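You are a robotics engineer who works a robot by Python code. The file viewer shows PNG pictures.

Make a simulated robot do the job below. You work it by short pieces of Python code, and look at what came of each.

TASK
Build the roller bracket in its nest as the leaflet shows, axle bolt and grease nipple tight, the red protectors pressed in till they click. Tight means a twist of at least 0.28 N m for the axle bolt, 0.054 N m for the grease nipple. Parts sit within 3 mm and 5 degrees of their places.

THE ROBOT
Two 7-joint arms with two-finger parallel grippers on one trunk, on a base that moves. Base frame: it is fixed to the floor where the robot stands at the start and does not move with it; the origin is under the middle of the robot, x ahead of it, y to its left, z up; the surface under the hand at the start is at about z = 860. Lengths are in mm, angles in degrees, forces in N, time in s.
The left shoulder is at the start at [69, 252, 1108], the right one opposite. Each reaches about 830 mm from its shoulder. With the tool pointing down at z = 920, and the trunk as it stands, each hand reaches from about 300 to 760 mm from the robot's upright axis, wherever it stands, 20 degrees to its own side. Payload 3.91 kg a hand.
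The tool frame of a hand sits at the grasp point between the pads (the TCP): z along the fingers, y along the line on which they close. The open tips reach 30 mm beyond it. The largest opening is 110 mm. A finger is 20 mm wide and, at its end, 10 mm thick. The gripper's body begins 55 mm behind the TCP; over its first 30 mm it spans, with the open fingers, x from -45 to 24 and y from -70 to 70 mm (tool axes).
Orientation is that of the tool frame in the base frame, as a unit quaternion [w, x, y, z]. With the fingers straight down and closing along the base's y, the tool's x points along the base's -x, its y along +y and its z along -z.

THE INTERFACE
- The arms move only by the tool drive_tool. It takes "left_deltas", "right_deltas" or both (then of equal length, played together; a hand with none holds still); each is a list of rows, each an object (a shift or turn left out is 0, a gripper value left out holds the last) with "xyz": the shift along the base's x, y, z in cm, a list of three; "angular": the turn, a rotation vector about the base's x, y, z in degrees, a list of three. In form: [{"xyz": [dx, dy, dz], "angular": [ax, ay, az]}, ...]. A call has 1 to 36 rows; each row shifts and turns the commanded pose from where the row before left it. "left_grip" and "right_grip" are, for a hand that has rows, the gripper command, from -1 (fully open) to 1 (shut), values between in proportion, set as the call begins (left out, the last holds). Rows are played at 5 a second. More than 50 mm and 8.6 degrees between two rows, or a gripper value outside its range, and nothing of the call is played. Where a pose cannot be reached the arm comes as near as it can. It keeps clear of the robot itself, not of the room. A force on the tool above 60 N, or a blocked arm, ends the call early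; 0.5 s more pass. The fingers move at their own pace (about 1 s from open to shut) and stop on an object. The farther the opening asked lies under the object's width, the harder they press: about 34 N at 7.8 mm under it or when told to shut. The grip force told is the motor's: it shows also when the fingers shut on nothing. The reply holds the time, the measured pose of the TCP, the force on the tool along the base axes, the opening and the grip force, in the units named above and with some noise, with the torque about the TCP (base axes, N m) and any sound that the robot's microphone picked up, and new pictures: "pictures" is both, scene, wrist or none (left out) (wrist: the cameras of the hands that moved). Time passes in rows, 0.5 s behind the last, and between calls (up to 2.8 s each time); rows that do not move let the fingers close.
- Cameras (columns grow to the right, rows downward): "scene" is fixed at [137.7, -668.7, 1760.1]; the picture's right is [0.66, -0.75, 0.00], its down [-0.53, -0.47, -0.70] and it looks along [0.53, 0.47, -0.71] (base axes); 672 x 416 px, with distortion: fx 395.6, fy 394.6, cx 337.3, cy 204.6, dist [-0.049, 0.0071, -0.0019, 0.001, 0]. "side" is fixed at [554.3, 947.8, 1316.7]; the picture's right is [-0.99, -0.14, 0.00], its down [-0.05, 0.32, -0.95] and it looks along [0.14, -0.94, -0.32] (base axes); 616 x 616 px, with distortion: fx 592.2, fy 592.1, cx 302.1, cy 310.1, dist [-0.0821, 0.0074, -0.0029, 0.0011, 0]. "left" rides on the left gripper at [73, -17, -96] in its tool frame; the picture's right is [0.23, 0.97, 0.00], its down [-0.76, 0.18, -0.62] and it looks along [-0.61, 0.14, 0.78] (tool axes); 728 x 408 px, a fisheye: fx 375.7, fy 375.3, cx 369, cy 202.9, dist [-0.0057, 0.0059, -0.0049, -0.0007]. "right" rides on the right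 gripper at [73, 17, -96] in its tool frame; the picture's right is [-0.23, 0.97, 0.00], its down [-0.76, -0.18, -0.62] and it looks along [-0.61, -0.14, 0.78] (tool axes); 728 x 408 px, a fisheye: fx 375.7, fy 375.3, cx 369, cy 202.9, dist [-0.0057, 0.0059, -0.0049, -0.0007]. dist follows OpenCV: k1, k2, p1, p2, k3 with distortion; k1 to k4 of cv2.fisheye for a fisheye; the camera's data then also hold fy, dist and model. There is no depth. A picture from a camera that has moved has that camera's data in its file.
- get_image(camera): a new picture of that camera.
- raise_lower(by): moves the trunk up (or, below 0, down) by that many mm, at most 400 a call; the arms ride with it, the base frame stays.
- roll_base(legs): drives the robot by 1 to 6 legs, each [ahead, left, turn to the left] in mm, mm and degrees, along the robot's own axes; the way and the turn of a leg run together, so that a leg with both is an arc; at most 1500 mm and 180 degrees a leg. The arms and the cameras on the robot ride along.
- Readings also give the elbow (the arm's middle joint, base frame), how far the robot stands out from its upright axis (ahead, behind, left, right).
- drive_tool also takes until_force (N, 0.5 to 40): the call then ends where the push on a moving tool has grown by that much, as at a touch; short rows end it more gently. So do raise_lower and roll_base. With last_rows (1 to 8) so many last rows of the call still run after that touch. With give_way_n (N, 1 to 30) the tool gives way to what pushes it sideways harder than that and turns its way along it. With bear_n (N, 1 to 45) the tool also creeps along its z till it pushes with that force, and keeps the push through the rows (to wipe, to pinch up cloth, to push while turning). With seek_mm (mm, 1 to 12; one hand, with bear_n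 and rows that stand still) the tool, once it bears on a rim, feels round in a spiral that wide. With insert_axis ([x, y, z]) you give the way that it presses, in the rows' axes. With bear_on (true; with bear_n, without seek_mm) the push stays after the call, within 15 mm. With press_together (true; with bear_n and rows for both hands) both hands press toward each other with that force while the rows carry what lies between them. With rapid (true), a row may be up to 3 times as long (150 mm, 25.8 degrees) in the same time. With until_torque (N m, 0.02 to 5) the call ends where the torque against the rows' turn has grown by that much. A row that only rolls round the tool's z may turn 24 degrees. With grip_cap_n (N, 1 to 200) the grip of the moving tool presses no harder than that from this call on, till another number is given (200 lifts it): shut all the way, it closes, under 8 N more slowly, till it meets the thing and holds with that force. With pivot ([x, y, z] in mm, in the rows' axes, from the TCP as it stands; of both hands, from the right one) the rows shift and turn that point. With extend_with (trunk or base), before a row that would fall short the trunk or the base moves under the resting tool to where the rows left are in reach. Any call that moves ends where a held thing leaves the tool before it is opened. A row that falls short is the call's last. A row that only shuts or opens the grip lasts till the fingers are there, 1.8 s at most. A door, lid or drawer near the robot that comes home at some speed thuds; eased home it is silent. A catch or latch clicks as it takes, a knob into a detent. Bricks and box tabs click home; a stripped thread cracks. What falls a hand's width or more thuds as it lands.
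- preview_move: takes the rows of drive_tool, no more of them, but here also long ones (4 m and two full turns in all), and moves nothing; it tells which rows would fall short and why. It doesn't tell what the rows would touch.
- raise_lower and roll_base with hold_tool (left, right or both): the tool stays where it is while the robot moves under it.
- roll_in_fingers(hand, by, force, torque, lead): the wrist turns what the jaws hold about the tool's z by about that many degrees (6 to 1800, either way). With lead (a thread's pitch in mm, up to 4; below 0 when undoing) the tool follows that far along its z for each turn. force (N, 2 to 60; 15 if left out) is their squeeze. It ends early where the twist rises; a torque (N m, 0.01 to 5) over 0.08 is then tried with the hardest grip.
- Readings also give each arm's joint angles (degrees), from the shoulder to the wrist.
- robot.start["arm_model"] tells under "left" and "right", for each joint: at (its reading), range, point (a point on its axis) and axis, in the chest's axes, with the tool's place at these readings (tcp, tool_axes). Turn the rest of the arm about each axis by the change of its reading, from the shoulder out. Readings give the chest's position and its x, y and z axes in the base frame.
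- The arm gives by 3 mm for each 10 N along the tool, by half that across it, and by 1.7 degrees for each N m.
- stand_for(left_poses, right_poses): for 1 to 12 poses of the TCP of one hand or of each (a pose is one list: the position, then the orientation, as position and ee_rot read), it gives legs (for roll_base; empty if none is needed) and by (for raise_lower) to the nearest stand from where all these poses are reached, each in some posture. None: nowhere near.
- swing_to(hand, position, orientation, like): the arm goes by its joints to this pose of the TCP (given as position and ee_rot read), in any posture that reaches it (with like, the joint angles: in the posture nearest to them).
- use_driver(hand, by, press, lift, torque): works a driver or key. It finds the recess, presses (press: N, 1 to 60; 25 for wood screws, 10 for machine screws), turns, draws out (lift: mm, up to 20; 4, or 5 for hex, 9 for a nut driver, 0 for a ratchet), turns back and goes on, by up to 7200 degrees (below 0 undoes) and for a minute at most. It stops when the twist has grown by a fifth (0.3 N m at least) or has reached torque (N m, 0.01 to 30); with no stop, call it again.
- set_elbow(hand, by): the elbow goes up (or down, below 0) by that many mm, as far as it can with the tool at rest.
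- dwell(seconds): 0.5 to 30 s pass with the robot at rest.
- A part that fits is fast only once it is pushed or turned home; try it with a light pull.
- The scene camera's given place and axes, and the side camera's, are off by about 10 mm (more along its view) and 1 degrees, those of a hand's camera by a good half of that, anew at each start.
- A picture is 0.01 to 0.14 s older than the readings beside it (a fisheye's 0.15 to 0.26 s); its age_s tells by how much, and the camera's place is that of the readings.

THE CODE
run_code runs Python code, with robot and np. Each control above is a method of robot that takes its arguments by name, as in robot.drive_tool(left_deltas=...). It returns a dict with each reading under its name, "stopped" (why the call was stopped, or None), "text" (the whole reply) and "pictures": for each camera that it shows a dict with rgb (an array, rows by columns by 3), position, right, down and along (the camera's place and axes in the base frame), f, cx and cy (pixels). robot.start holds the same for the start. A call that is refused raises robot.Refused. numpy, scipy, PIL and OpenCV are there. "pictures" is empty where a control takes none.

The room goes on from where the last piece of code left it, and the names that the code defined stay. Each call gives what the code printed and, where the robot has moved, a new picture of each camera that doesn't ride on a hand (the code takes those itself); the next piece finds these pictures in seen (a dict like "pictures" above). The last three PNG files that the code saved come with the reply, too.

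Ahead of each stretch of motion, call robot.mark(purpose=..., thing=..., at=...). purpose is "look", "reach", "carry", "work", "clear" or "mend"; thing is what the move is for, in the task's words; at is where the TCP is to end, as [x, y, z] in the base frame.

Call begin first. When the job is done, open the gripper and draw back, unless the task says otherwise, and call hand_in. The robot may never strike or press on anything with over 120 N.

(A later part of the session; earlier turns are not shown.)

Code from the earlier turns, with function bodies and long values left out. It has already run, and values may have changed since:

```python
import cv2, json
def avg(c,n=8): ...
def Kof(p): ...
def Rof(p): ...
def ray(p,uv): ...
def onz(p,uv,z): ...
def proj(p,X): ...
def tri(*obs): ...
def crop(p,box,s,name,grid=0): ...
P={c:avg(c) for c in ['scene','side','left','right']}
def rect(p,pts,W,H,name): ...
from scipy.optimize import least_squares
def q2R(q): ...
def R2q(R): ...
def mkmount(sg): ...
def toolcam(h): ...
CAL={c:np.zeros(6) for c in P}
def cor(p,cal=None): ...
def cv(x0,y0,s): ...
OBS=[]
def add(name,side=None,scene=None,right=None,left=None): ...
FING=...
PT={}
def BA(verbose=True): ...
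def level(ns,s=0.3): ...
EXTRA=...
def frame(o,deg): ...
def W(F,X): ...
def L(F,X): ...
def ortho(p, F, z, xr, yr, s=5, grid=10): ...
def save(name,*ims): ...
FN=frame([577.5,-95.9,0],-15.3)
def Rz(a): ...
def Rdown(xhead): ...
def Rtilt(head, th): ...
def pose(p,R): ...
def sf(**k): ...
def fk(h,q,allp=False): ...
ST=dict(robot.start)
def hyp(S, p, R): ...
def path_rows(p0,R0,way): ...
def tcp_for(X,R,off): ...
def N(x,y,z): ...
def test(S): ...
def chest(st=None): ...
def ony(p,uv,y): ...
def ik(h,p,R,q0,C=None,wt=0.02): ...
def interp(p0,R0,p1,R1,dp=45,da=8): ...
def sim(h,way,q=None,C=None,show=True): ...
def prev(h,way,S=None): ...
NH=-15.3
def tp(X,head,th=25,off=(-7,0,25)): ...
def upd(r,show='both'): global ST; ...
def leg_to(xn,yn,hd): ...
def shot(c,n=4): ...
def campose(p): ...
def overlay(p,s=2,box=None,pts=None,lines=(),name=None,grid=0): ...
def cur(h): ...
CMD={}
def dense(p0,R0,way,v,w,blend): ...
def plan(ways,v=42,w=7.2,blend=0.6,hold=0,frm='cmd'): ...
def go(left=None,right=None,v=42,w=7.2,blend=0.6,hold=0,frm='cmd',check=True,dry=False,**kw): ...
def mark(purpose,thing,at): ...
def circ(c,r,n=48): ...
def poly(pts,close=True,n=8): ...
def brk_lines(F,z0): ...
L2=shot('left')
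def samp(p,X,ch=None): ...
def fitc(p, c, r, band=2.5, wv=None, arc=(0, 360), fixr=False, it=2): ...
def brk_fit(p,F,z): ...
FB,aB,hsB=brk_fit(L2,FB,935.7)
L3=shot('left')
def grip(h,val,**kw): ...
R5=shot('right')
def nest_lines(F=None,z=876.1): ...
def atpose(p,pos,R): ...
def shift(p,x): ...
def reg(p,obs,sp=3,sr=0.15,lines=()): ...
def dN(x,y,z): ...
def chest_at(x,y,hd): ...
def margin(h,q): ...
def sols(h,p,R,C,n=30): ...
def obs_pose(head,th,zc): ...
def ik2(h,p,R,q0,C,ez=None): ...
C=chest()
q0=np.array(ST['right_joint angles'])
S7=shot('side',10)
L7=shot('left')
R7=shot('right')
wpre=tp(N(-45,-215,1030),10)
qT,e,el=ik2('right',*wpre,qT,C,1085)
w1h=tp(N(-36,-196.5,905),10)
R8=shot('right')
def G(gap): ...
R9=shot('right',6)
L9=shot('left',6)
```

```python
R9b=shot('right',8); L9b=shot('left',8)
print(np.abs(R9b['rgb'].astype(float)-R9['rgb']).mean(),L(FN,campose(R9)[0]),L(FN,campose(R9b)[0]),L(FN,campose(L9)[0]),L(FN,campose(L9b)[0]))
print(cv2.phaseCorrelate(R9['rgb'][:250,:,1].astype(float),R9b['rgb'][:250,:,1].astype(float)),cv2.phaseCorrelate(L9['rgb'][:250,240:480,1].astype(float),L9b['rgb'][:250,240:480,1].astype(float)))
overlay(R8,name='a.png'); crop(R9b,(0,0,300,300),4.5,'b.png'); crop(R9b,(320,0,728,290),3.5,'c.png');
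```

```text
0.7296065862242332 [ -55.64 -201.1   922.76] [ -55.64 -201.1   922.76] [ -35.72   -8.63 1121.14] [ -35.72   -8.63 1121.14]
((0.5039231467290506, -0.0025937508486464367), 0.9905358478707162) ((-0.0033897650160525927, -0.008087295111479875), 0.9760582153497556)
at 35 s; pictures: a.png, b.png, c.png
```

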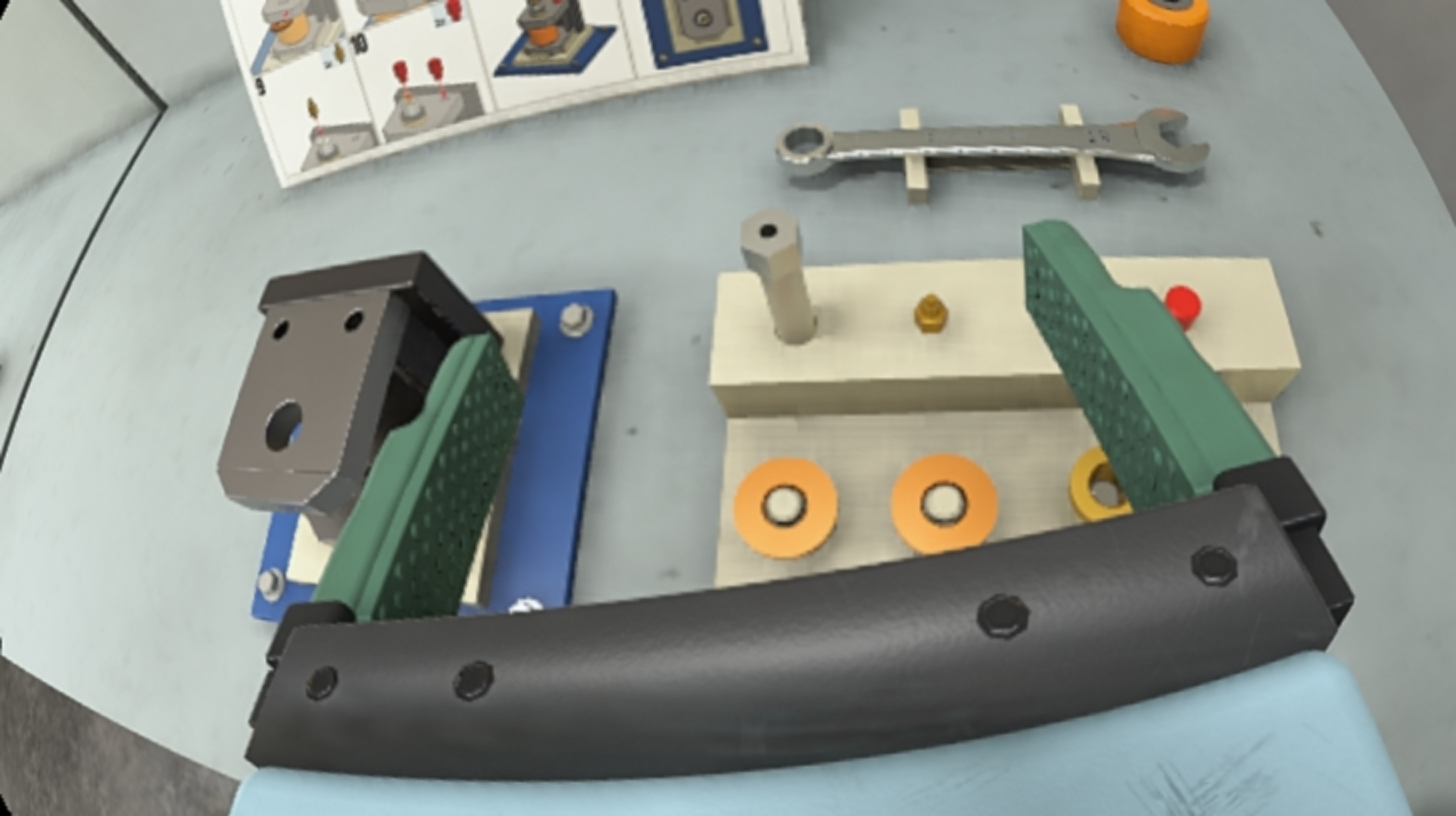

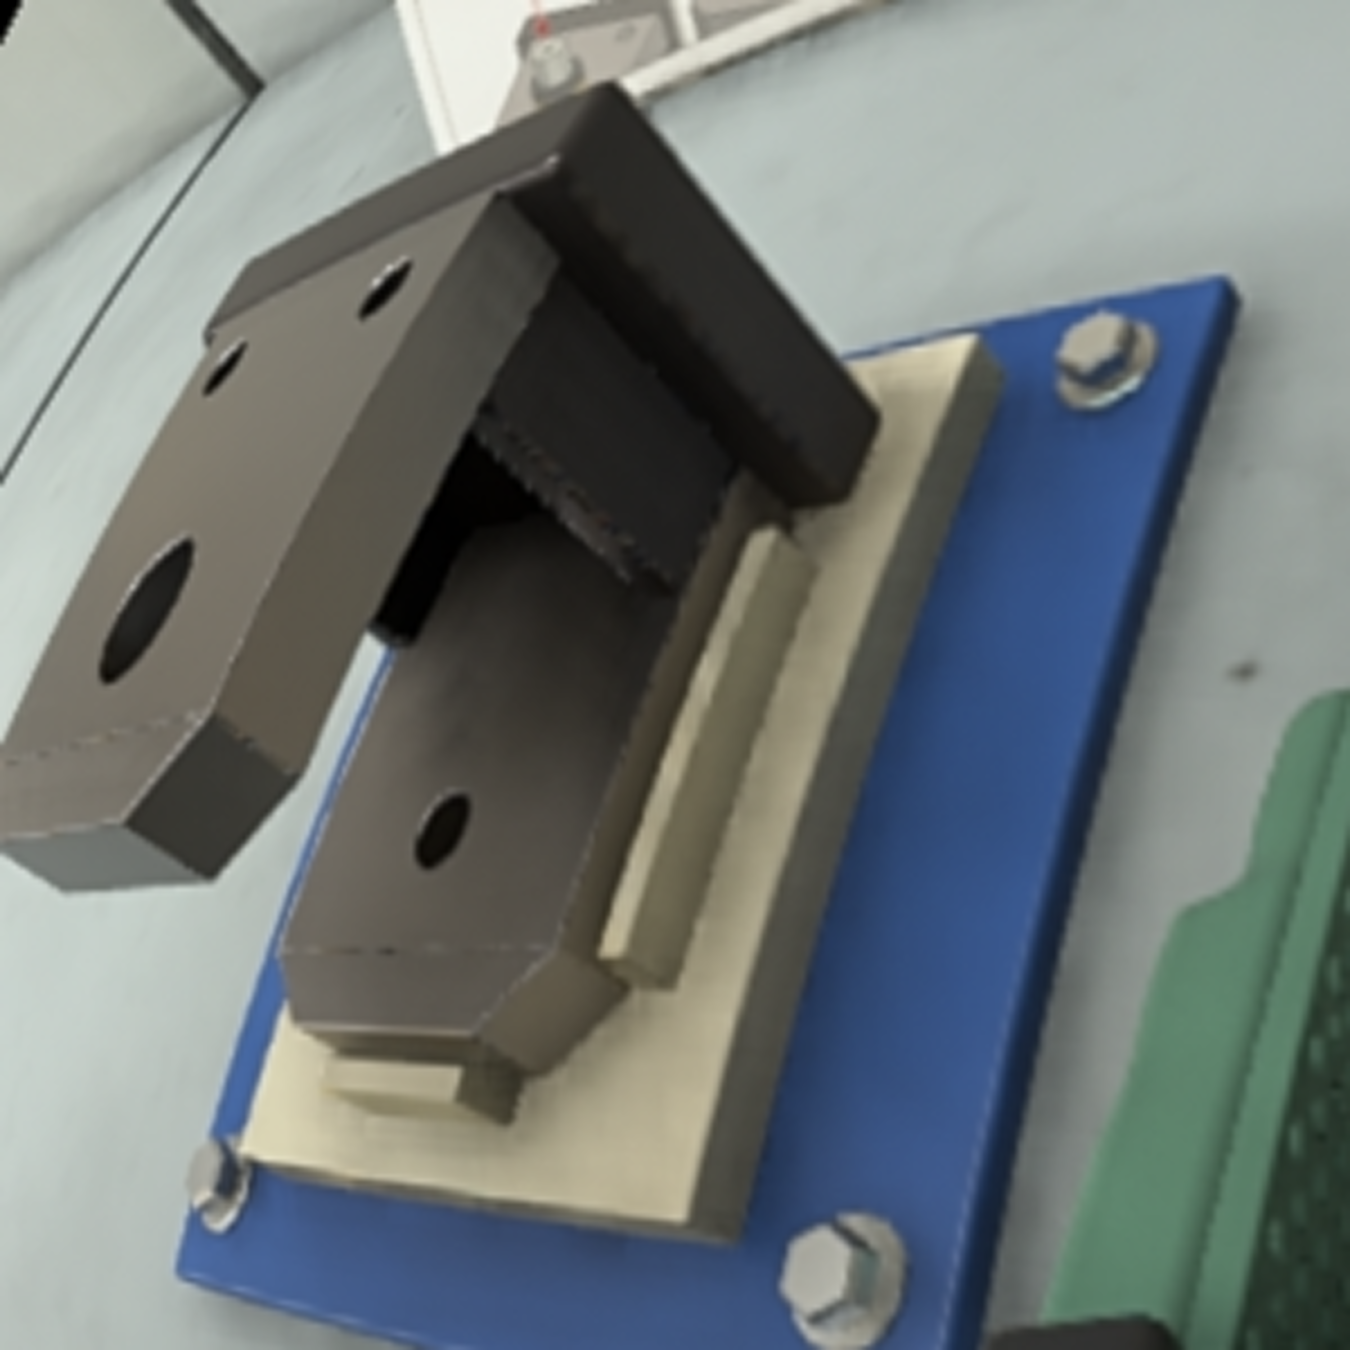

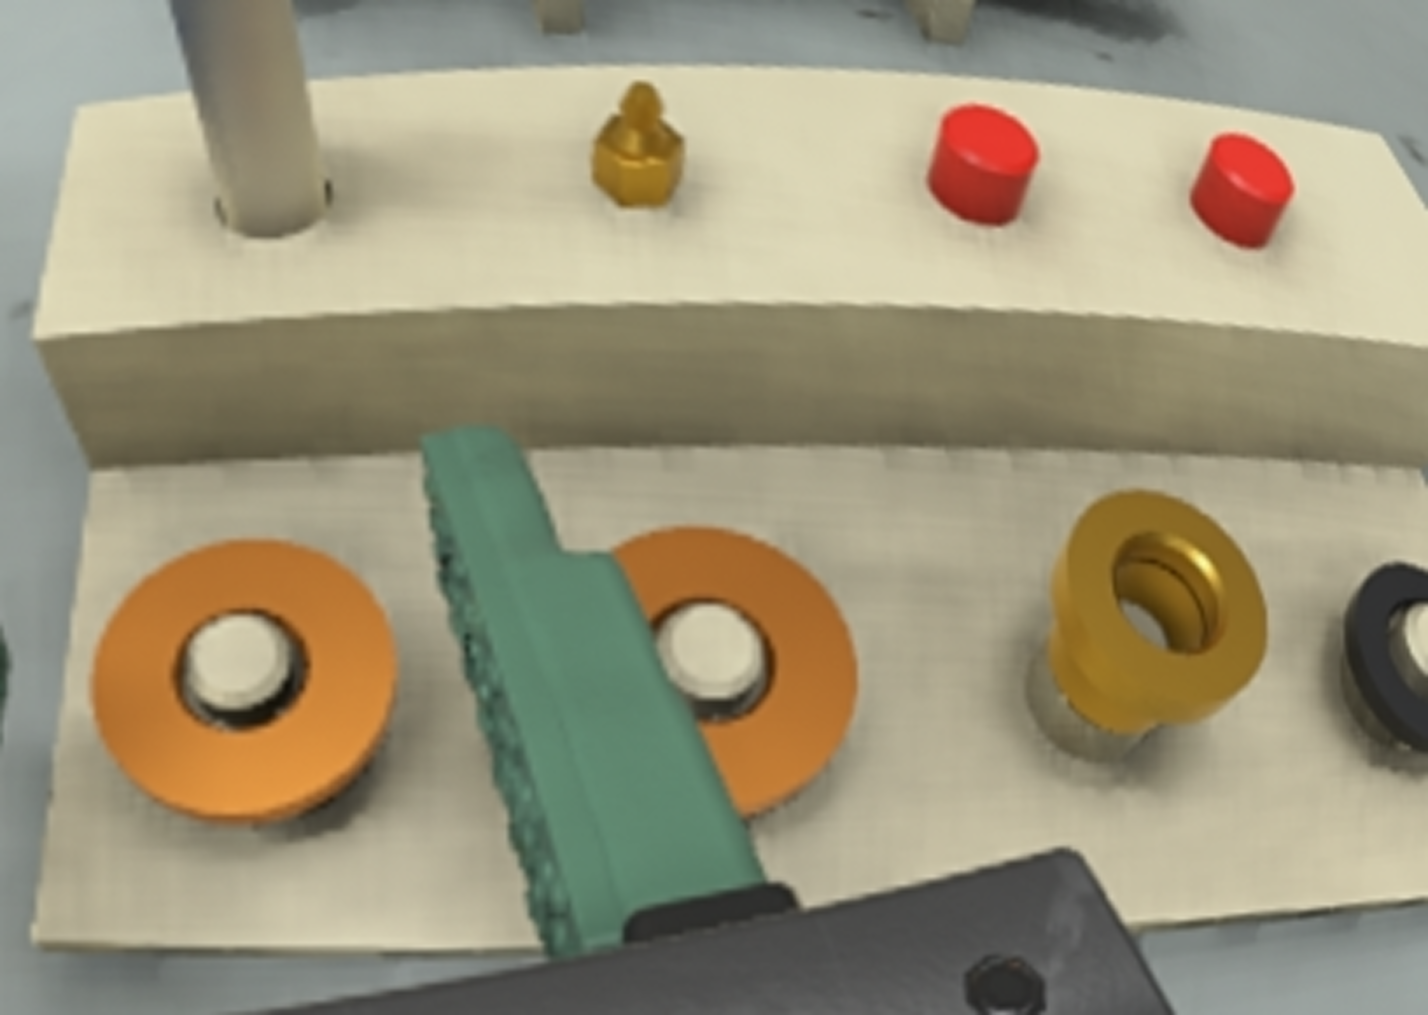

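```python
from scipy.sparse import lil_matrix
def addp(p,u,**k):
    for n,xy in k.items(): OBS.append((n,p,u(*xy)))
u2=cv(0,0,2)
addp(R9b,cv(0,0,4.5),blueBR=(1227,277),nestBR=(978,333),nestFR=(684,1222),nestFL=(240,1154),blueFL=(177,1270),H=(147,610),S1=(385,288),S2=(226,367),Low=(443,831),cU1=(127,823),cU2=(211,708),cU1b=(214,881),cU2b=(301,776),cL1=(477,1036),cL2=(556,947),cL3=(292,1027),cL2b=(631,988))
addp(R9b,cv(320,0,3.5),blkB=(76,106),blkA=(33,338),blkD=(1383,133),trayA=(32,939),peg1=(238,654),peg2=(712,644),bush=(1165,590),red1=(987,140),red2=(1250,169))
addp(R8,u2,blkB=(718,273),blkA=(709,385),blkD=(1270,258),blkC=(1300,367),blueBR=(614,289),nestBR=(532,309),blueFL=(251,614),bolt=(768,231),peg1=(785,504),peg2=(944,501),red2=(1183,301),H=(284,425),S1=(354,320),S2=(281,329),cU1=(306,502),cU2=(337,473))
addp(L9b,u2,blueBR=(709,62),blueFR=(884,377),nestFR=(808,376),nestFL=(588,501),trayA=(953,262),trayB=(1230,108),blkA=(905,112),blkB=(849,22),peg1=(980,176),bush=(1149,91),peg4=(1196,68),H=(644,349),Low=(645,349),S1=(638,207),S2=(527,270),cU2=(761,344),cU1=(749,391))
addp(R7,u2,blkA=(1035,424),blkB=(1020,478),blkC=(686,431),blkD=(691,489),trayB=(681,305),peg1=(1002,358),peg2=(915,359),peg4=(728,361),bolt=(1005,516),blueFR=(1137,265),blueFL=(1334,277),nestFL=(1302,308),H=(1274,427),Low=(1235,375))
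addp(L7,u2,blueBR=(186,31),nestBR=(199,98),nestFR=(458,75),blueFL=(522,380),S1=(191,206),S2=(208,313),H=(289,257))
addp(S7,cv(325,295,14),H=(802,267),S1=(513,167),S2=(396,270),Low=(783,711))
addp(R5,cv(500,0,5),nestFR=(380,114),nestFL=(770,66),nestBR=(408,648),blueFR=(205,38),blueBR=(272,708),bolt=(18,839))
for p_,hs_ in [(L2,hsB),(L3,brk_fit(L3,FB,935.7)[2])]:
    for n,h_ in zip(['bHole','bS2','bS1'],hs_): OBS.append((n,p_,tuple(proj(cor(p_),h_[0]))))
u=cv(60,60,3.6)
FING+=[('right',(10,-25.9,30),u(893,330)),('right',(-10,-25.9,30),u(947,465)),('right',(10,25.9,30),cv(320,0,3.5)(421,437))]
PO={}; FW=[9.3]
def BA2(verbose=True):
    cnt={}
    for o in OBS: cnt[o[0]]=cnt.get(o[0],0)+1
    names=sorted(n for n in cnt if cnt[n]>1); cams=list(CAL)
    for n in names:
        if n not in PT: PT[n]=tri(*[(cor(p),uv) for m,p,uv in OBS if m==n])[0]
    groups={}
    for n,p,uv in OBS:
        if n in names: groups.setdefault(id(p),[p,[],[]]); groups[id(p)][1].append(names.index(n)); groups[id(p)][2].append(uv)
    hp=[k for k,g in groups.items() if g[0]['cam'] in('left','right')]; nP=24+3*len(names)
    x0=np.concatenate([CAL[c] for c in cams]+[PT[n] for n in names]+[PO.get(k,np.zeros(6)) for k in hp]+[FW])
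    def f(x):
        cal={c:x[6*i:6*i+6] for i,c in enumerate(cams)}; X=x[24:nP].reshape(-1,3); O=dict(zip(hp,x[nP:-1].reshape(-1,6))); res=[]
        for k,(p,ix,uv) in groups.items(): res.append(((proj(cor(shift(p,O[k]) if k in O else p,cal),X[ix])-np.array(uv))/0.4).ravel())
        for k in hp: res.append(O[k]/[1.1,1.1,.7,.08,.08,.08])
        for h,T,uv in FING: res.append((proj(cor(toolcam(h),cal),(np.sign(T[0])*x[-1],T[1],T[2]))-uv)/0.7)
        for c in cams: res.append(cal[c]/([7,7,12,.8,.8,.8] if c in('scene','side') else [4,4,6,.5,.5,.5]))
        D=dict(zip(names,X))
        for e in EXTRA: res.append(np.atleast_1d(e(D)))
        return np.concatenate(res)
    s=least_squares(f,x0,loss='soft_l1',f_scale=2,max_nfev=25)
    for i,c in enumerate(cams): CAL[c]=s.x[6*i:6*i+6]
    for n,X in zip(names,s.x[24:nP].reshape(-1,3)): PT[n]=X
    PO.update(zip(hp,s.x[nP:-1].reshape(-1,6))); FW[0]=s.x[-1]
    print('cost',s.cost,CAL,FW)
    for k in hp: print(groups[k][0]['cam'],FN[1].T@PO[k][:3],PO[k][3:])
    if verbose:
        for n in names: print(n,L(FN,PT[n]),[round(float(np.linalg.norm(proj(cor(adj(p)),PT[n])-uv)),1) for m,p,uv in OBS if m==n])
        for h,T,uv in FING: print(h,T,proj(cor(toolcam(h)),(np.sign(T[0])*FW[0],T[1],T[2]))-uv)
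def adj(p): return shift(p,PO[id(p)]) if id(p) in PO else p
EXTRA.append(level(['H','S1','S2']))
BA2()
```

```text
hole [  0.31  -0.39 935.7 ] (11.32, 0.05, 90)
  hole [ 47.87  23.26 935.7 ] (5.08, 0.05, 90)
  hole [ 47.82 -24.16 935.7 ] (5.19, 0.06, 90)
  len 47.53157820682173 47.42097064329431 ang 131.92757524394864 131.9307423092848
cost 103.26278012759721 {'scene': array([ 8.36, -5.84,  4.55, -0.42, -0.42, -0.39]), 'side': array([3.26, 3.76, 3.28, 0.15, 0.02, 0.03]), 'left': array([0.97, 0.85, 2.46, 0.54, 0.4 , 0.17]), 'right': array([-3.05, -1.76, -4.81,  0.14,  0.2 , -0.06])} [np.float64(9.47544493076092)]
right [-0.19  0.53  0.59] [-0.05 -0.01  0.07]
left [-0.69  0.08 -0.2 ] [0.04 0.07 0.07]
right [-0.73  0.22 -1.52] [-0.03 -0.05 -0.01]
right [ 0.98 -2.14  0.31] [ 0.28  0.04 -0.37]
left [ 0.06 -0.77 -0.98] [ 0.1   0.   -0.04]
right [-0.08  0.76  0.52] [-0.02 -0.04  0.08]
left [0.58 0.4  0.3 ] [-0.01 -0.04 -0.02]
right [-0.21  0.77  0.12] [0.02 0.01 0.05]
left [ 0.04 -0.22 -0.6 ] [-0.01 -0.01  0.  ]
left [ 0.26 -0.23  1.13] [0.01 0.01 0.  ]
H [-23.59   0.79 955.72] [0.1, 0.3, 0.4, 0.4, 0.3, 0.2]
Low [-23.84   0.78 893.24] [0.2, 0.2, 0.9, 0.1]
S1 [ 24.49 -23.03 955.89] [0.2, 0.1, 0.2, 0.3, 0.1]
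S2 [ 24.58  24.91 955.95] [0.1, 0.0, 0.1, 0.3, 0.3]
bF1 [207.   543.93 935.16] [0.1, 0.2]
bF2 [152.21 459.47 935.07] [0.2, 0.3]
bF3 [152.37 459.4  859.36] [0.0, 0.0]
bHole [246.96 458.94 936.5 ] [0.1, 0.1, 0.1, 0.1, 0.1]
bLow [246.52 456.75 875.09] [0.1, 0.1]
bS1 [219.68 504.77 936.5 ] [0.1, 0.1, 0.2, 0.2]
bS2 [194.07 464.75 936.47] [0.2, 0.3, 0.1, 0.2, 0.2]
blkA [  17.36 -165.24  897.19] [0.5, 0.5, 0.2, 0.2, 0.2, 0.3, 0.5, 0.4]
blkB [  72.09 -164.49  897.34] [0.2, 0.2, 0.3, 0.2, 0.6, 0.5, 0.2]
blkC [  18.08 -414.84  897.26] [0.2, 0.2, 0.4, 0.1, 0.3]
blkD [  72.96 -415.91  897.43] [0.7, 0.3, 0.2, 0.3, 0.3, 0.7]
blueBL [ 92.18  99.11 864.08] [0.2, 0.3, 0.1]
blueBR [ 91.67 -99.11 864.22] [0.7, 0.3, 0.6, 0.1, 0.6, 0.1, 0.4]
blueFL [-97.03  99.26 864.03] [0.2, 0.1, 0.6, 0.5, 0.4, 0.6, 0.4]
blueFR [-96.49 -99.31 864.1 ] [0.2, 0.4, 0.3, 0.6, 0.3, 0.2, 0.3]
bolt [  42.15 -200.18  961.72] [0.3, 0.3, 0.2, 0.2, 0.4, 0.7, 0.3]
bush [ -27.39 -320.7   893.9 ] [0.7, 0.1, 0.7, 0.1, 0.2, 0.1]
cU1 [-56.58 -25.77 955.36] [0.2, 0.3, 0.4]
cU2 [-43.45 -38.61 955.66] [0.6, 1.0, 0.3]
nestBL [ 74.99  61.94 877.36] [0.3, 0.3, 0.3]
nestBR [ 74.53 -61.93 877.32] [0.4, 0.6, 0.5, 0.4, 0.4, 0.1, 0.1]
nestFL [-74.56  61.94 876.99] [0.2, 0.6, 0.2, 0.3, 0.4, 0.3, 0.3]
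nestFR [-74.56 -61.74 877.24] [0.4, 0.2, 0.5, 0.8, 0.2, 0.5, 0.1]
nip [  42.46 -255.    913.55] [0.3, 0.2, 0.4]
peg1 [ -27.4  -195.15  879.7 ] [0.3, 0.3, 0.2, 0.4, 0.9, 0.7, 0.3, 0.3]
peg2 [ -27.22 -258.17  879.77] [0.3, 0.3, 0.2, 0.4, 0.6, 0.3, 0.3]
peg4 [ -27.58 -384.42  879.66] [0.2, 0.1, 0.2, 0.6, 0.3, 0.4]
red1 [  42.69 -309.8   907.65] [0.1, 0.5, 0.2, 0.3, 0.1]
red2 [  42.87 -360.16  907.61] [0.2, 0.5, 0.1, 0.6, 0.4, 0.8]
roller [ 277.79 -426.63  895.53] [0.2, 0.2, 0.4, 0.3]
trayA [ -62.34 -164.86  862.46] [0.1, 0.2, 0.4, 0.4, 0.1, 0.2]
trayB [ -62.18 -414.93  862.81] [0.7, 0.3, 0.5, 0.7, 0.3]
right (10, 55, 30) [-0.14 -0.35]
right (-10, 55, 30) [-0.12  0.06]
right (10, -55, 30) [-0.55 -0.31]
right (-10, -55, 30) [-0.54  0.22]
left (10, 55, 30) [ 0.14 -0.  ]
left (-10, 55, 30) [-0.01 -0.02]
left (10, -55, 30) [-0.19  0.09]
right (10, -25.9, 30) [ 1.47 -0.03]
right (-10, -25.9, 30) [ 0.54 -0.4 ]
right (10, 25.9, 30) [-1.24  0.49]
at 35 s; pictures: none, as the robot has not moved
```

```python
A9=adj(R9b); A8=adj(R8); B9=adj(L9b)
def onvert(p,uv,xy):
    q=cor(p); d=ray(q,uv); o=q['position']; t=((np.array(xy)[:2]-o[:2])@d[:2])/(d[:2]@d[:2]); X=o+t*d; return round(X[2],2),round(np.linalg.norm(X[:2]-xy[:2]),2)
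u=cv(0,0,4.5)
print('under',onvert(A9,u(214,881),PT['cU1']),onvert(A9,u(301,776),PT['cU2']),'lowtop',onvert(A9,u(477,1036),PT['cU1']),onvert(A9,u(556,947),PT['cU2']),'bot',onvert(A9,u(631,988),PT['cU2']))
for z in [875,876.5,878]:
    print(z)
    for p in [A9,A8,adj(R7),adj(P['right']),adj(P['left'])]:
        c=fitc(p,[*PT['peg1'][:2],z],21,wv=(0,1,1),arc=(-110,110) if p is A9 else (0,360)); ci=fitc(p,[*PT['peg1'][:2],z],8.8,1.2,wv=(1,0,-1)); print('  ',L(FN,c[0]),c[1:],L(FN,ci[0]),ci[1:])
save('a.png',ortho(A9,frame([*PT['peg1'][:2],0],NH),876.5,(-30,30),(-30,30),12,5),ortho(A9,frame([*PT['bush'][:2],0],NH),893.9,(-35,25),(-20,40),12,5))
save('b.png',crop(R8,(550,0,615,40),16,None,5))
save('c.png',crop(P['side'],(390,290,440,335),16,None,5),crop(P['side'],(302,264,334,294),16,None,5))
```

```text
under (np.float64(940.61), np.float64(0.09)) (np.float64(940.5), np.float64(0.04)) lowtop (np.float64(892.47), np.float64(0.09)) (np.float64(892.99), np.float64(0.05)) bot (np.float64(877.66), np.float64(0.69))
875
   [ -26.86 -194.6   875.  ] (21.27, 0.06, 55) [ -26.83 -194.6   875.  ] (9.21, 0.06, 90)
   [ -27.93 -195.5   875.  ] (21.87, 0.25, 90) [ -27.11 -194.89  875.  ] (8.87, 0.08, 90)
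   [ -25.92 -195.25  875.  ] (22.23, 0.44, 90) [ -25.78 -194.58  875.  ] (8.76, 0.13, 90)
   [ -27.18 -194.96  875.  ] (21.9, 0.39, 90) [ -26.13 -194.86  875.  ] (8.85, 0.13, 90)
   [ -27.11 -195.2   875.  ] (21.81, 0.4, 90) [ -26.44 -196.22  875.  ] (8.95, 0.1, 90)
876.5
   [ -27.64 -194.89  876.5 ] (21.07, 0.05, 55) [ -27.61 -194.9   876.5 ] (9.12, 0.06, 90)
   [ -28.4  -195.75  876.5 ] (21.76, 0.25, 90) [ -27.58 -195.15  876.5 ] (8.82, 0.09, 90)
   [ -26.96 -195.94  876.5 ] (22.11, 0.47, 90) [ -26.02 -194.82  876.5 ] (8.77, 0.11, 90)
   [ -28.08 -195.26  876.5 ] (21.81, 0.4, 90) [ -26.89 -195.04  876.5 ] (8.85, 0.21, 90)
   [ -27.84 -194.55  876.5 ] (21.77, 0.36, 90) [ -26.87 -195.74  876.5 ] (9.07, 0.18, 90)
878
   [ -28.43 -195.19  878.  ] (20.87, 0.06, 55) [ -28.39 -195.18  878.  ] (9.03, 0.05, 90)
   [ -28.88 -196.01  878.  ] (21.64, 0.23, 90) [ -28.07 -195.42  878.  ] (8.77, 0.09, 90)
   [ -28.   -196.57  878.  ] (22.06, 0.46, 90) [ -26.67 -195.31  878.  ] (8.85, 0.24, 90)
   [ -29.   -195.38  878.  ] (21.72, 0.37, 90) [ -27.77 -195.32  878.  ] (8.85, 0.21, 90)
   [ -28.57 -193.76  878.  ] (21.59, 0.43, 90) [ -27.62 -195.04  878.  ] (9.06, 0.2, 90)
at 35 s; pictures: a.png, b.png, c.png
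```

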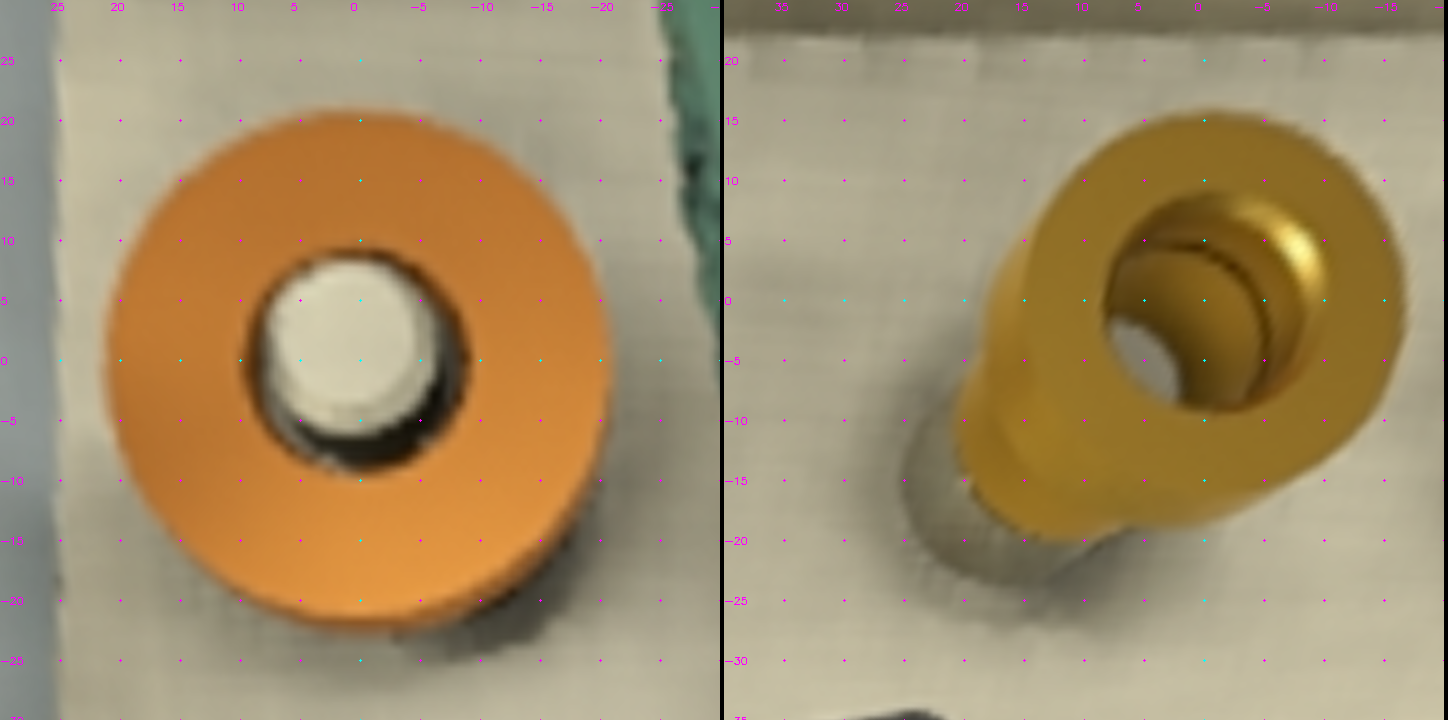

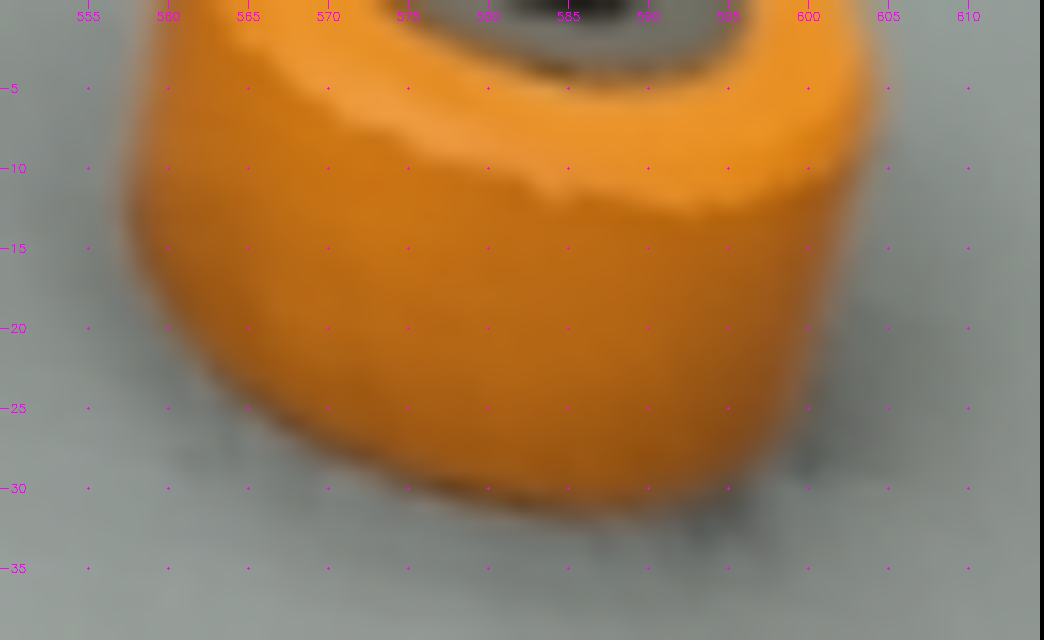

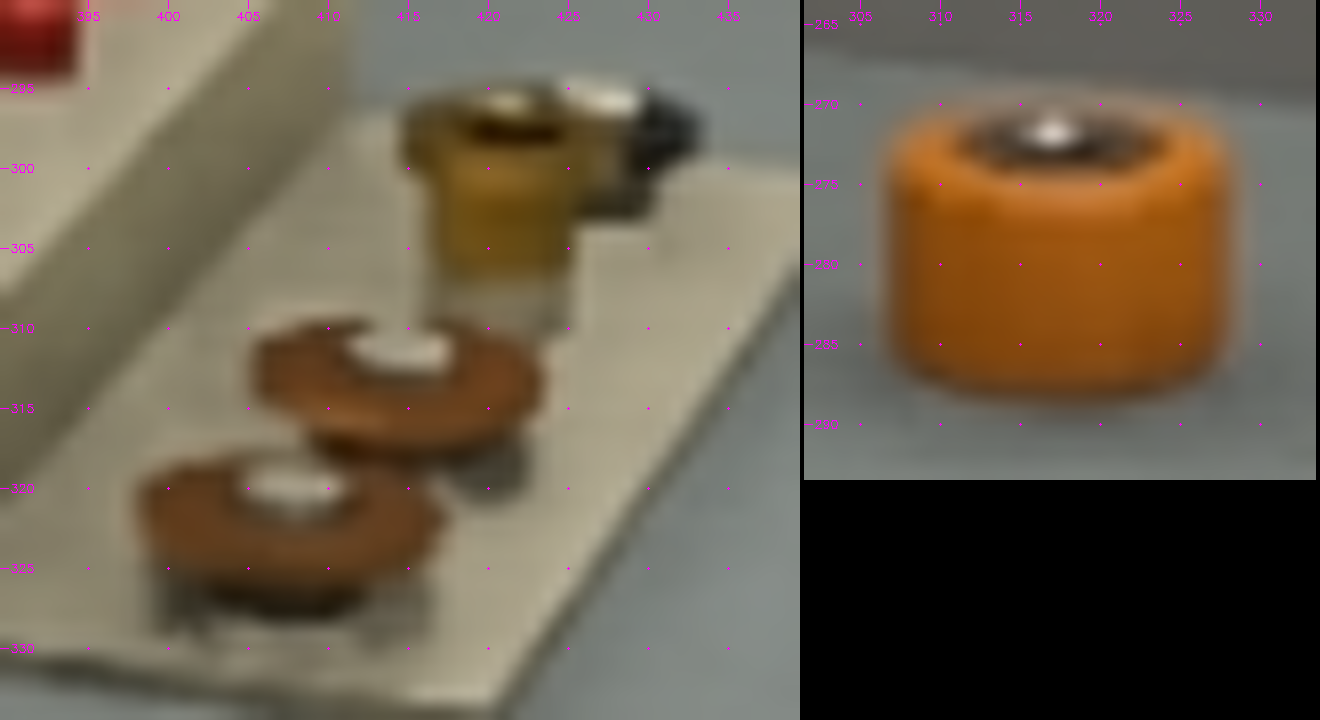

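```python
TIP=(-9.6,0,30)
def tipat(X,head,th=25): return tp(X,head,th,TIP)
def fwd(head,d): return Rz(head+NH)@np.array([d,0,0.])
def tipnow(pose_): return L(FN,pose_[0]+pose_[1]@np.array(TIP))
print(L(FN,CMD['right'][0]),L(FN,campose(A9)[0]))
CMD['right']=campose(A9)
w1=N(-27.5,-194.9,871.3)
g1=tipat(w1+fwd(10,3),10)
mark('reach','lower thrust washer',g1[0])
go(right=[(g1[0]+[0,0,12],g1[1]),g1],v=[18,8],blend=0.4,hold=1)
R10=shot('right')
print(tipnow(campose(R10)),tipnow(cur('right')))
c=fitc(R10,N(-27.5,-194.9,876.2),21.1,wv=(0,1,1),arc=[(-60,60)],fixr=True); ci=fitc(R10,c[0],9.1,1.2,wv=(1,0,-1)); print(L(FN,c[0]),c[1:],L(FN,ci[0]),ci[1:])
overlay(R10,pts=list(PT),name='a.png'); L10=shot('left'); crop(L10,(450,30,580,160),8,'b.png');
```

```text
[ -55.4  -199.92  921.91] [ -56.27 -200.93  921.28]
t 36.0 stopped: None {"right joints allow a turn about the tool's z of": [270.0, -130.0]}
  right N [ -47.22 -196.52  892.  ] F [-0.3, 0.2, 0.1] M [0.0, 0.0, 0.0] gap 51.7 0.0 q [96, 43, -91, 126, 2, -84, -89]
   n 5 off [ 0.11  1.87 -0.68] [0.21 0.15 0.02]
[ -22.49 -193.27  869.28] [ -24.49 -192.42  870.58]
[ -27.45 -194.35  876.2 ] (21.1, 0.1, 30) [ -26.74 -194.4   876.2 ] (8.96, 0.05, 90)
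at 36 s; pictures: scene, side, a.png, b.png
```

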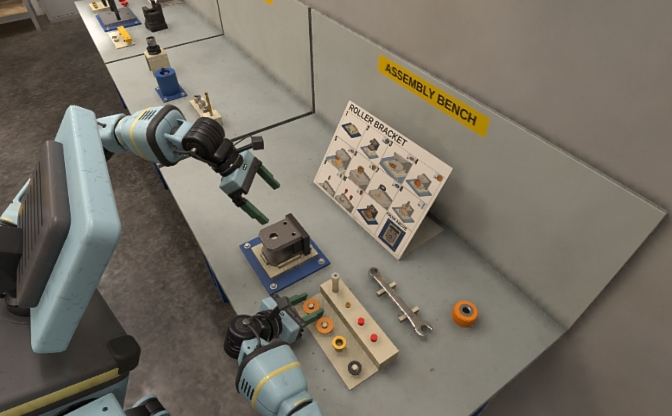

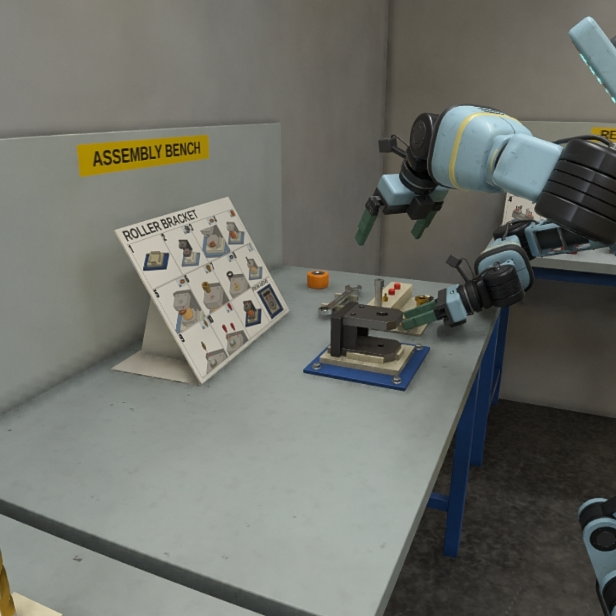

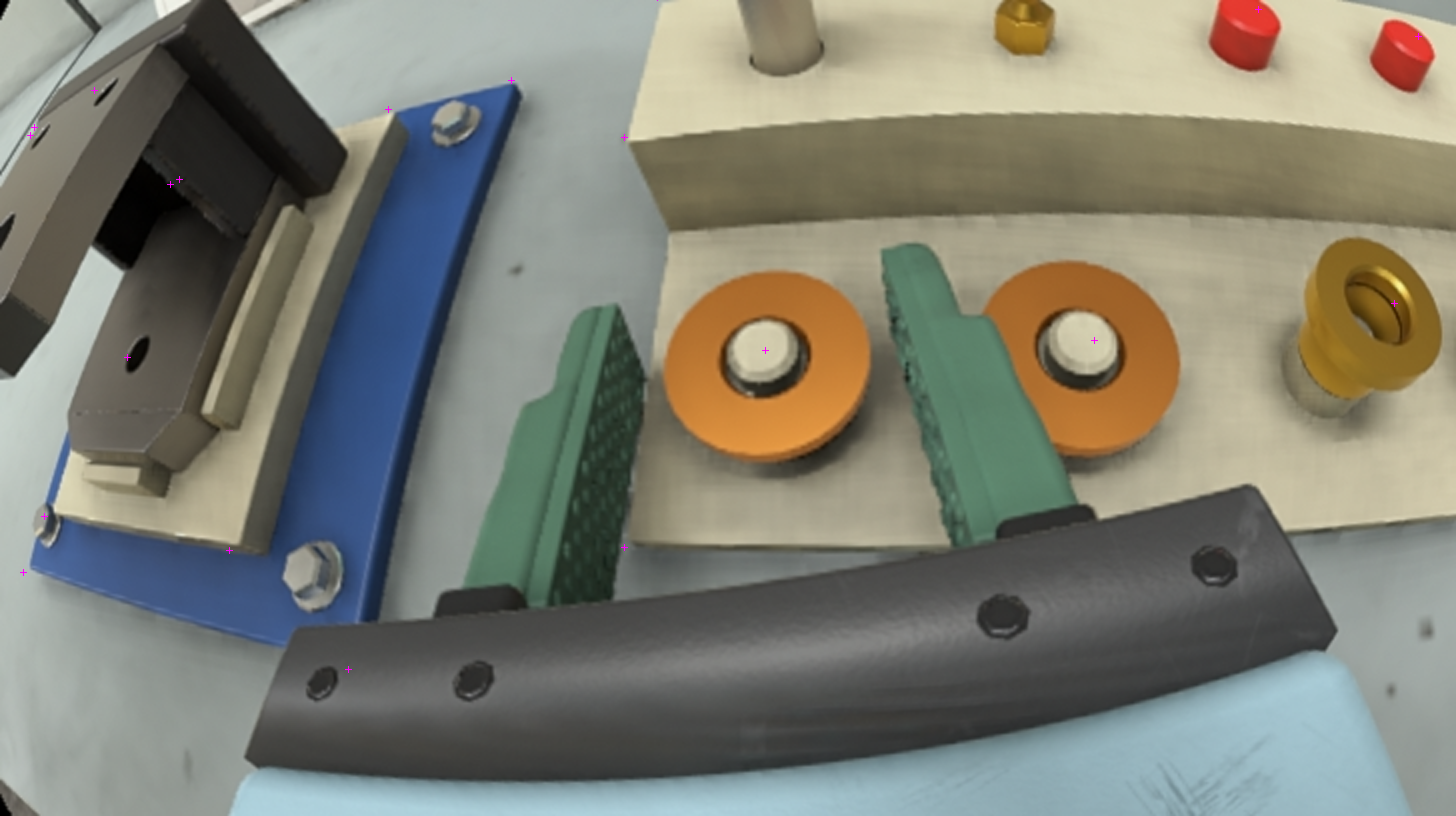

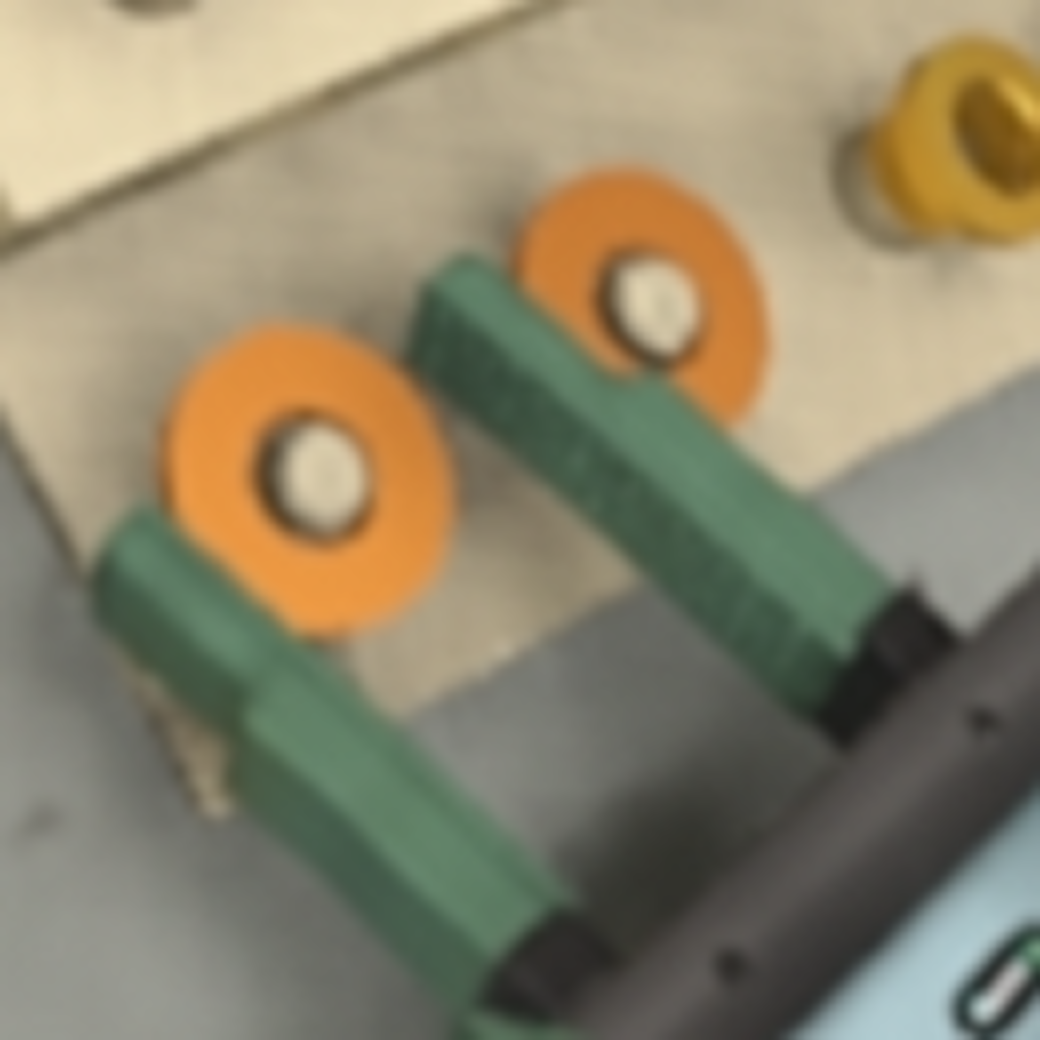

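```python
R10b=shot('right'); print(np.abs(R10b['rgb'].astype(float)-R10['rgb']).mean())
def regk(p,u,sp=2,sr=0.1,**k): return reg(p,[(n,u(*xy)) for n,xy in k.items()],sp,sr)
A10=regk(R10b,u2,blkA=(627,141),trayA=(629,541),blueBR=(515,84),nestBR=(394,112),nestFR=(241,548),nestFL=(53,513),blueFL=(30,568),peg1=(762,349),peg2=(1084,340),Low=(137,354),bush=(1378,304))
print(tipnow(campose(A10)), tipnow(CMD['right']))
c=fitc(A10,N(-27.5,-194.9,876.2),21.1,wv=(0,1,1),arc=[(-90,90)]); ci=fitc(A10,c[0],9.1,1.2,wv=(1,0,-1)); print(L(FN,c[0]),c[1:],L(FN,ci[0]),ci[1:])
def finger_lines(pose_,gap):
    out=[]
    for s_ in(1,-1):
        out.append(pose_[0]+poly([(9.5,s_*gap/2,0),(9.5,s_*gap/2,30),(-9.5,s_*gap/2,30),(-9.5,s_*gap/2,0)],False)@pose_[1].T)
    return out
overlay(A10,pts=list(PT),lines=finger_lines(campose(A10),51.7),name='a.png')
def like(p,ref): q=dict(ref); q['rgb']=p['rgb']; return q
overlay(like(L10,B9),8,(450,30,580,160),lines=finger_lines(campose(A10),51.7),pts=['peg1','peg2','trayA'],name='b.png');
```

```text
1.1988167061696473
reg [-2.3  -1.    3.85] [-0.02  0.06  0.03] res 2.9
[ -24.93 -194.32  873.04] [ -24.55 -194.38  871.3 ]
[ -27.01 -194.55  876.2 ] (21.01, 0.06, 45) [ -27.08 -194.63  876.2 ] (9.22, 0.05, 90)
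at 36 s; pictures: a.png, b.png
```

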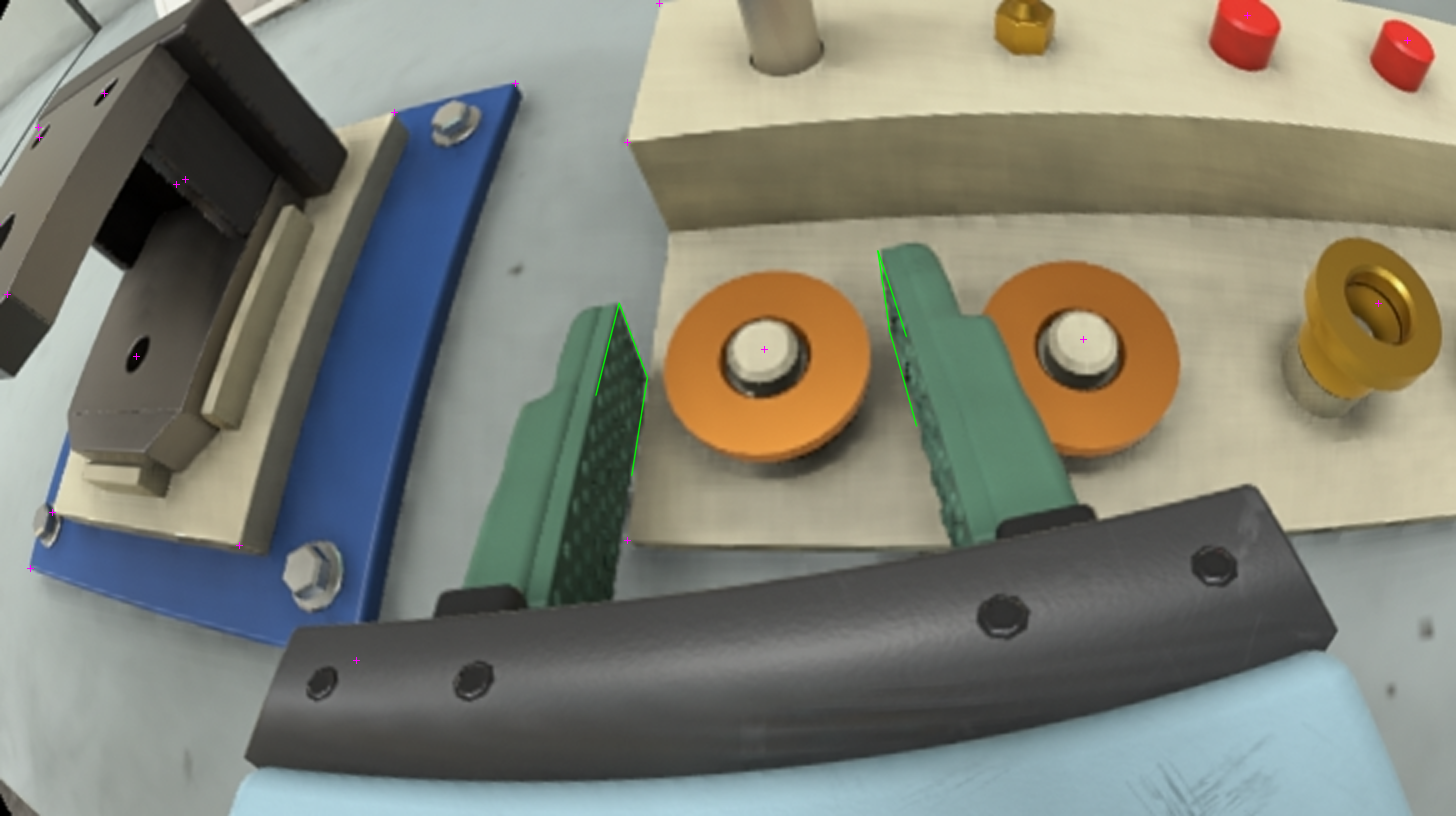

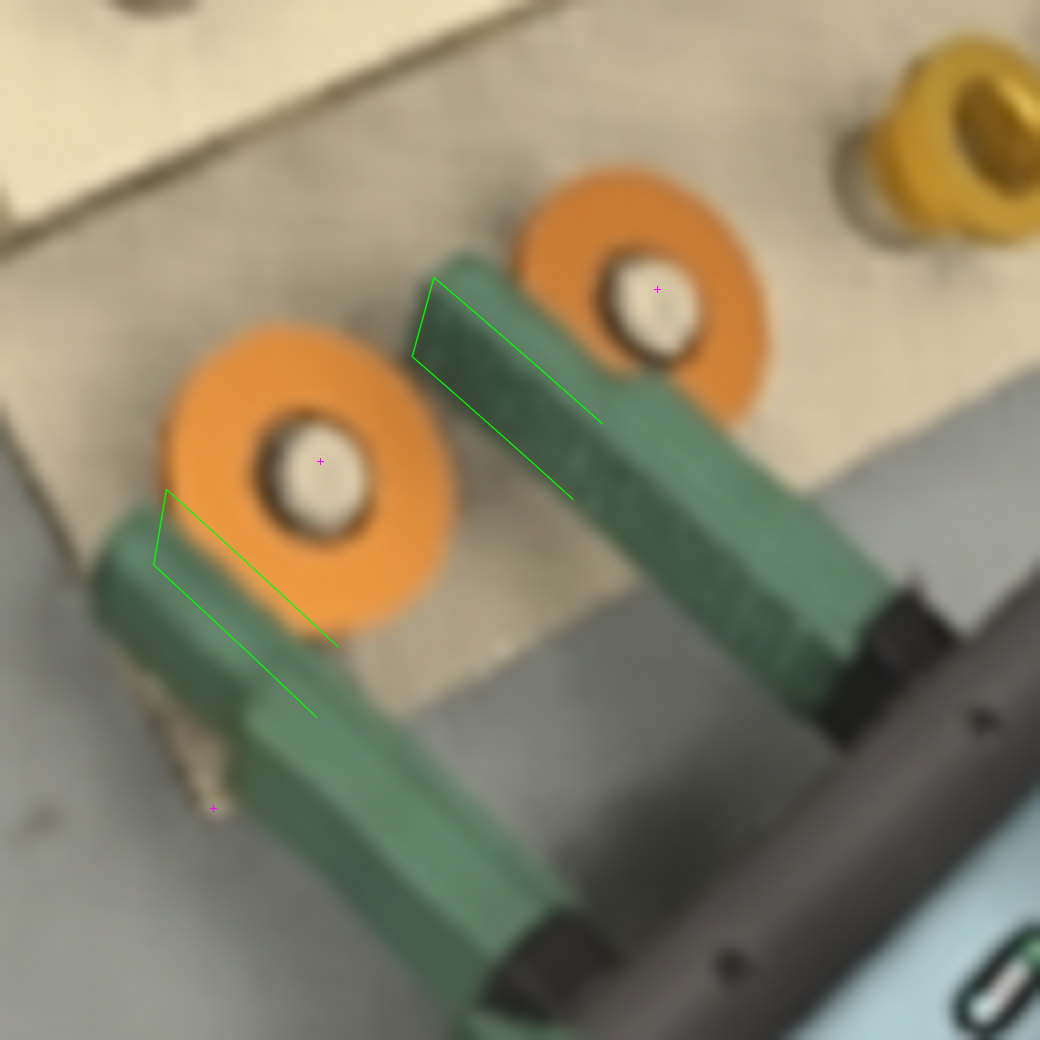

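```python
CMD['right']=campose(A10)
g1=tipat(N(-27.05,-194.6,871.4)+fwd(10,3),10)
go(right=[g1],blend=0)
grip('right',1,grip_cap_n=14)
R11=shot('right'); overlay(R11,name='a.png')
def washer_in_hand(p,pose_,guess,z,ri=9.15,ro=21.05,arc=(-50,50),head=0):
    q=atpose(p,*pose_); ci=fitc(q,[*guess[:2],z],ri,2.5,wv=(1,0,-1)); c=fitc(q,ci[0],ro,1.5,wv=(-1,0,1),arc=[(arc[0]+head,arc[1]+head)],fixr=True)
    print('inner',L(FN,ci[0]),ci[1:],'outer',L(FN,c[0]),c[1:]); return ci[0]
washer_in_hand(R11,g1,w1,876.2,head=10)
assert 38<ST['right_finger_gap']<43.5
HX,HY=-23.7,0.8; ZL=892.8; ZU=940.55; ZT=955.7
pre=tipat(N(HX,HY,ZL+6)+fwd(0,3-62),0)
mark('carry','lower thrust washer',tipat(N(HX,HY,ZL)+fwd(0,3),0)[0])
go(right=[(g1[0]+[0,0,22],g1[1]),tipat(N(-85,-120,905),6),pre],v=[12,35,35],hold=2)
R12=shot('right'); L12=shot('left'); overlay(R12,pts=list(PT),name='b.png'); overlay(L12,name='c.png');
```

```text
t 36.7 stopped: None {"right joints allow a turn about the tool's z of": [270.0, -130.0]}
  right N [ -45.59 -197.53  891.9 ] F [0.1, -0.9, -0.3] M [0.01, -0.01, -0.02] gap 51.7 0.1 q [96, 43, -91, 126, 2, -85, -89]
   n 1 off [ 1.28  0.56 -0.88] [-0.14  0.5  -0.42]
t 37.6 stopped: None {'left_mean force': [-0.01, -0.1, 0.13], 'right_mean force': [0.13, 0.0, -0.39], "right joints allow a turn about the tool's z of": [270.0, -130.0]}
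  right N [ -45.57 -197.63  891.9 ] F [0.0, -0.5, 0.7] M [-0.02, -0.01, 0.02] gap 40.5 12.1 q [96, 43, -91, 126, 2, -85, -89]
inner [ -27.15 -194.17  876.2 ] (9.36, 0.05, 90) outer [ -26.77 -194.14  876.2 ] (21.05, 0.06, 25)
t 40.1 stopped: None {'left_mean force': [0.35, -0.21, 0.0], 'right_mean force': [0.04, 0.02, -0.54], "right joints allow a turn about the tool's z of": [180.0, -120.0]}
  right N [-102.65   -1.85  919.8 ] F [-0.1, 0.9, -1.0] M [-0.02, 0.04, -0.02] gap 40.5 12.1 q [98, 1, -88, 101, 4, -111, -86]
   n 12 off [ 3.18 -2.65 -0.38] [-0.26  0.02 -0.13]
at 40 s; pictures: scene, side, a.png, b.png, c.png
```

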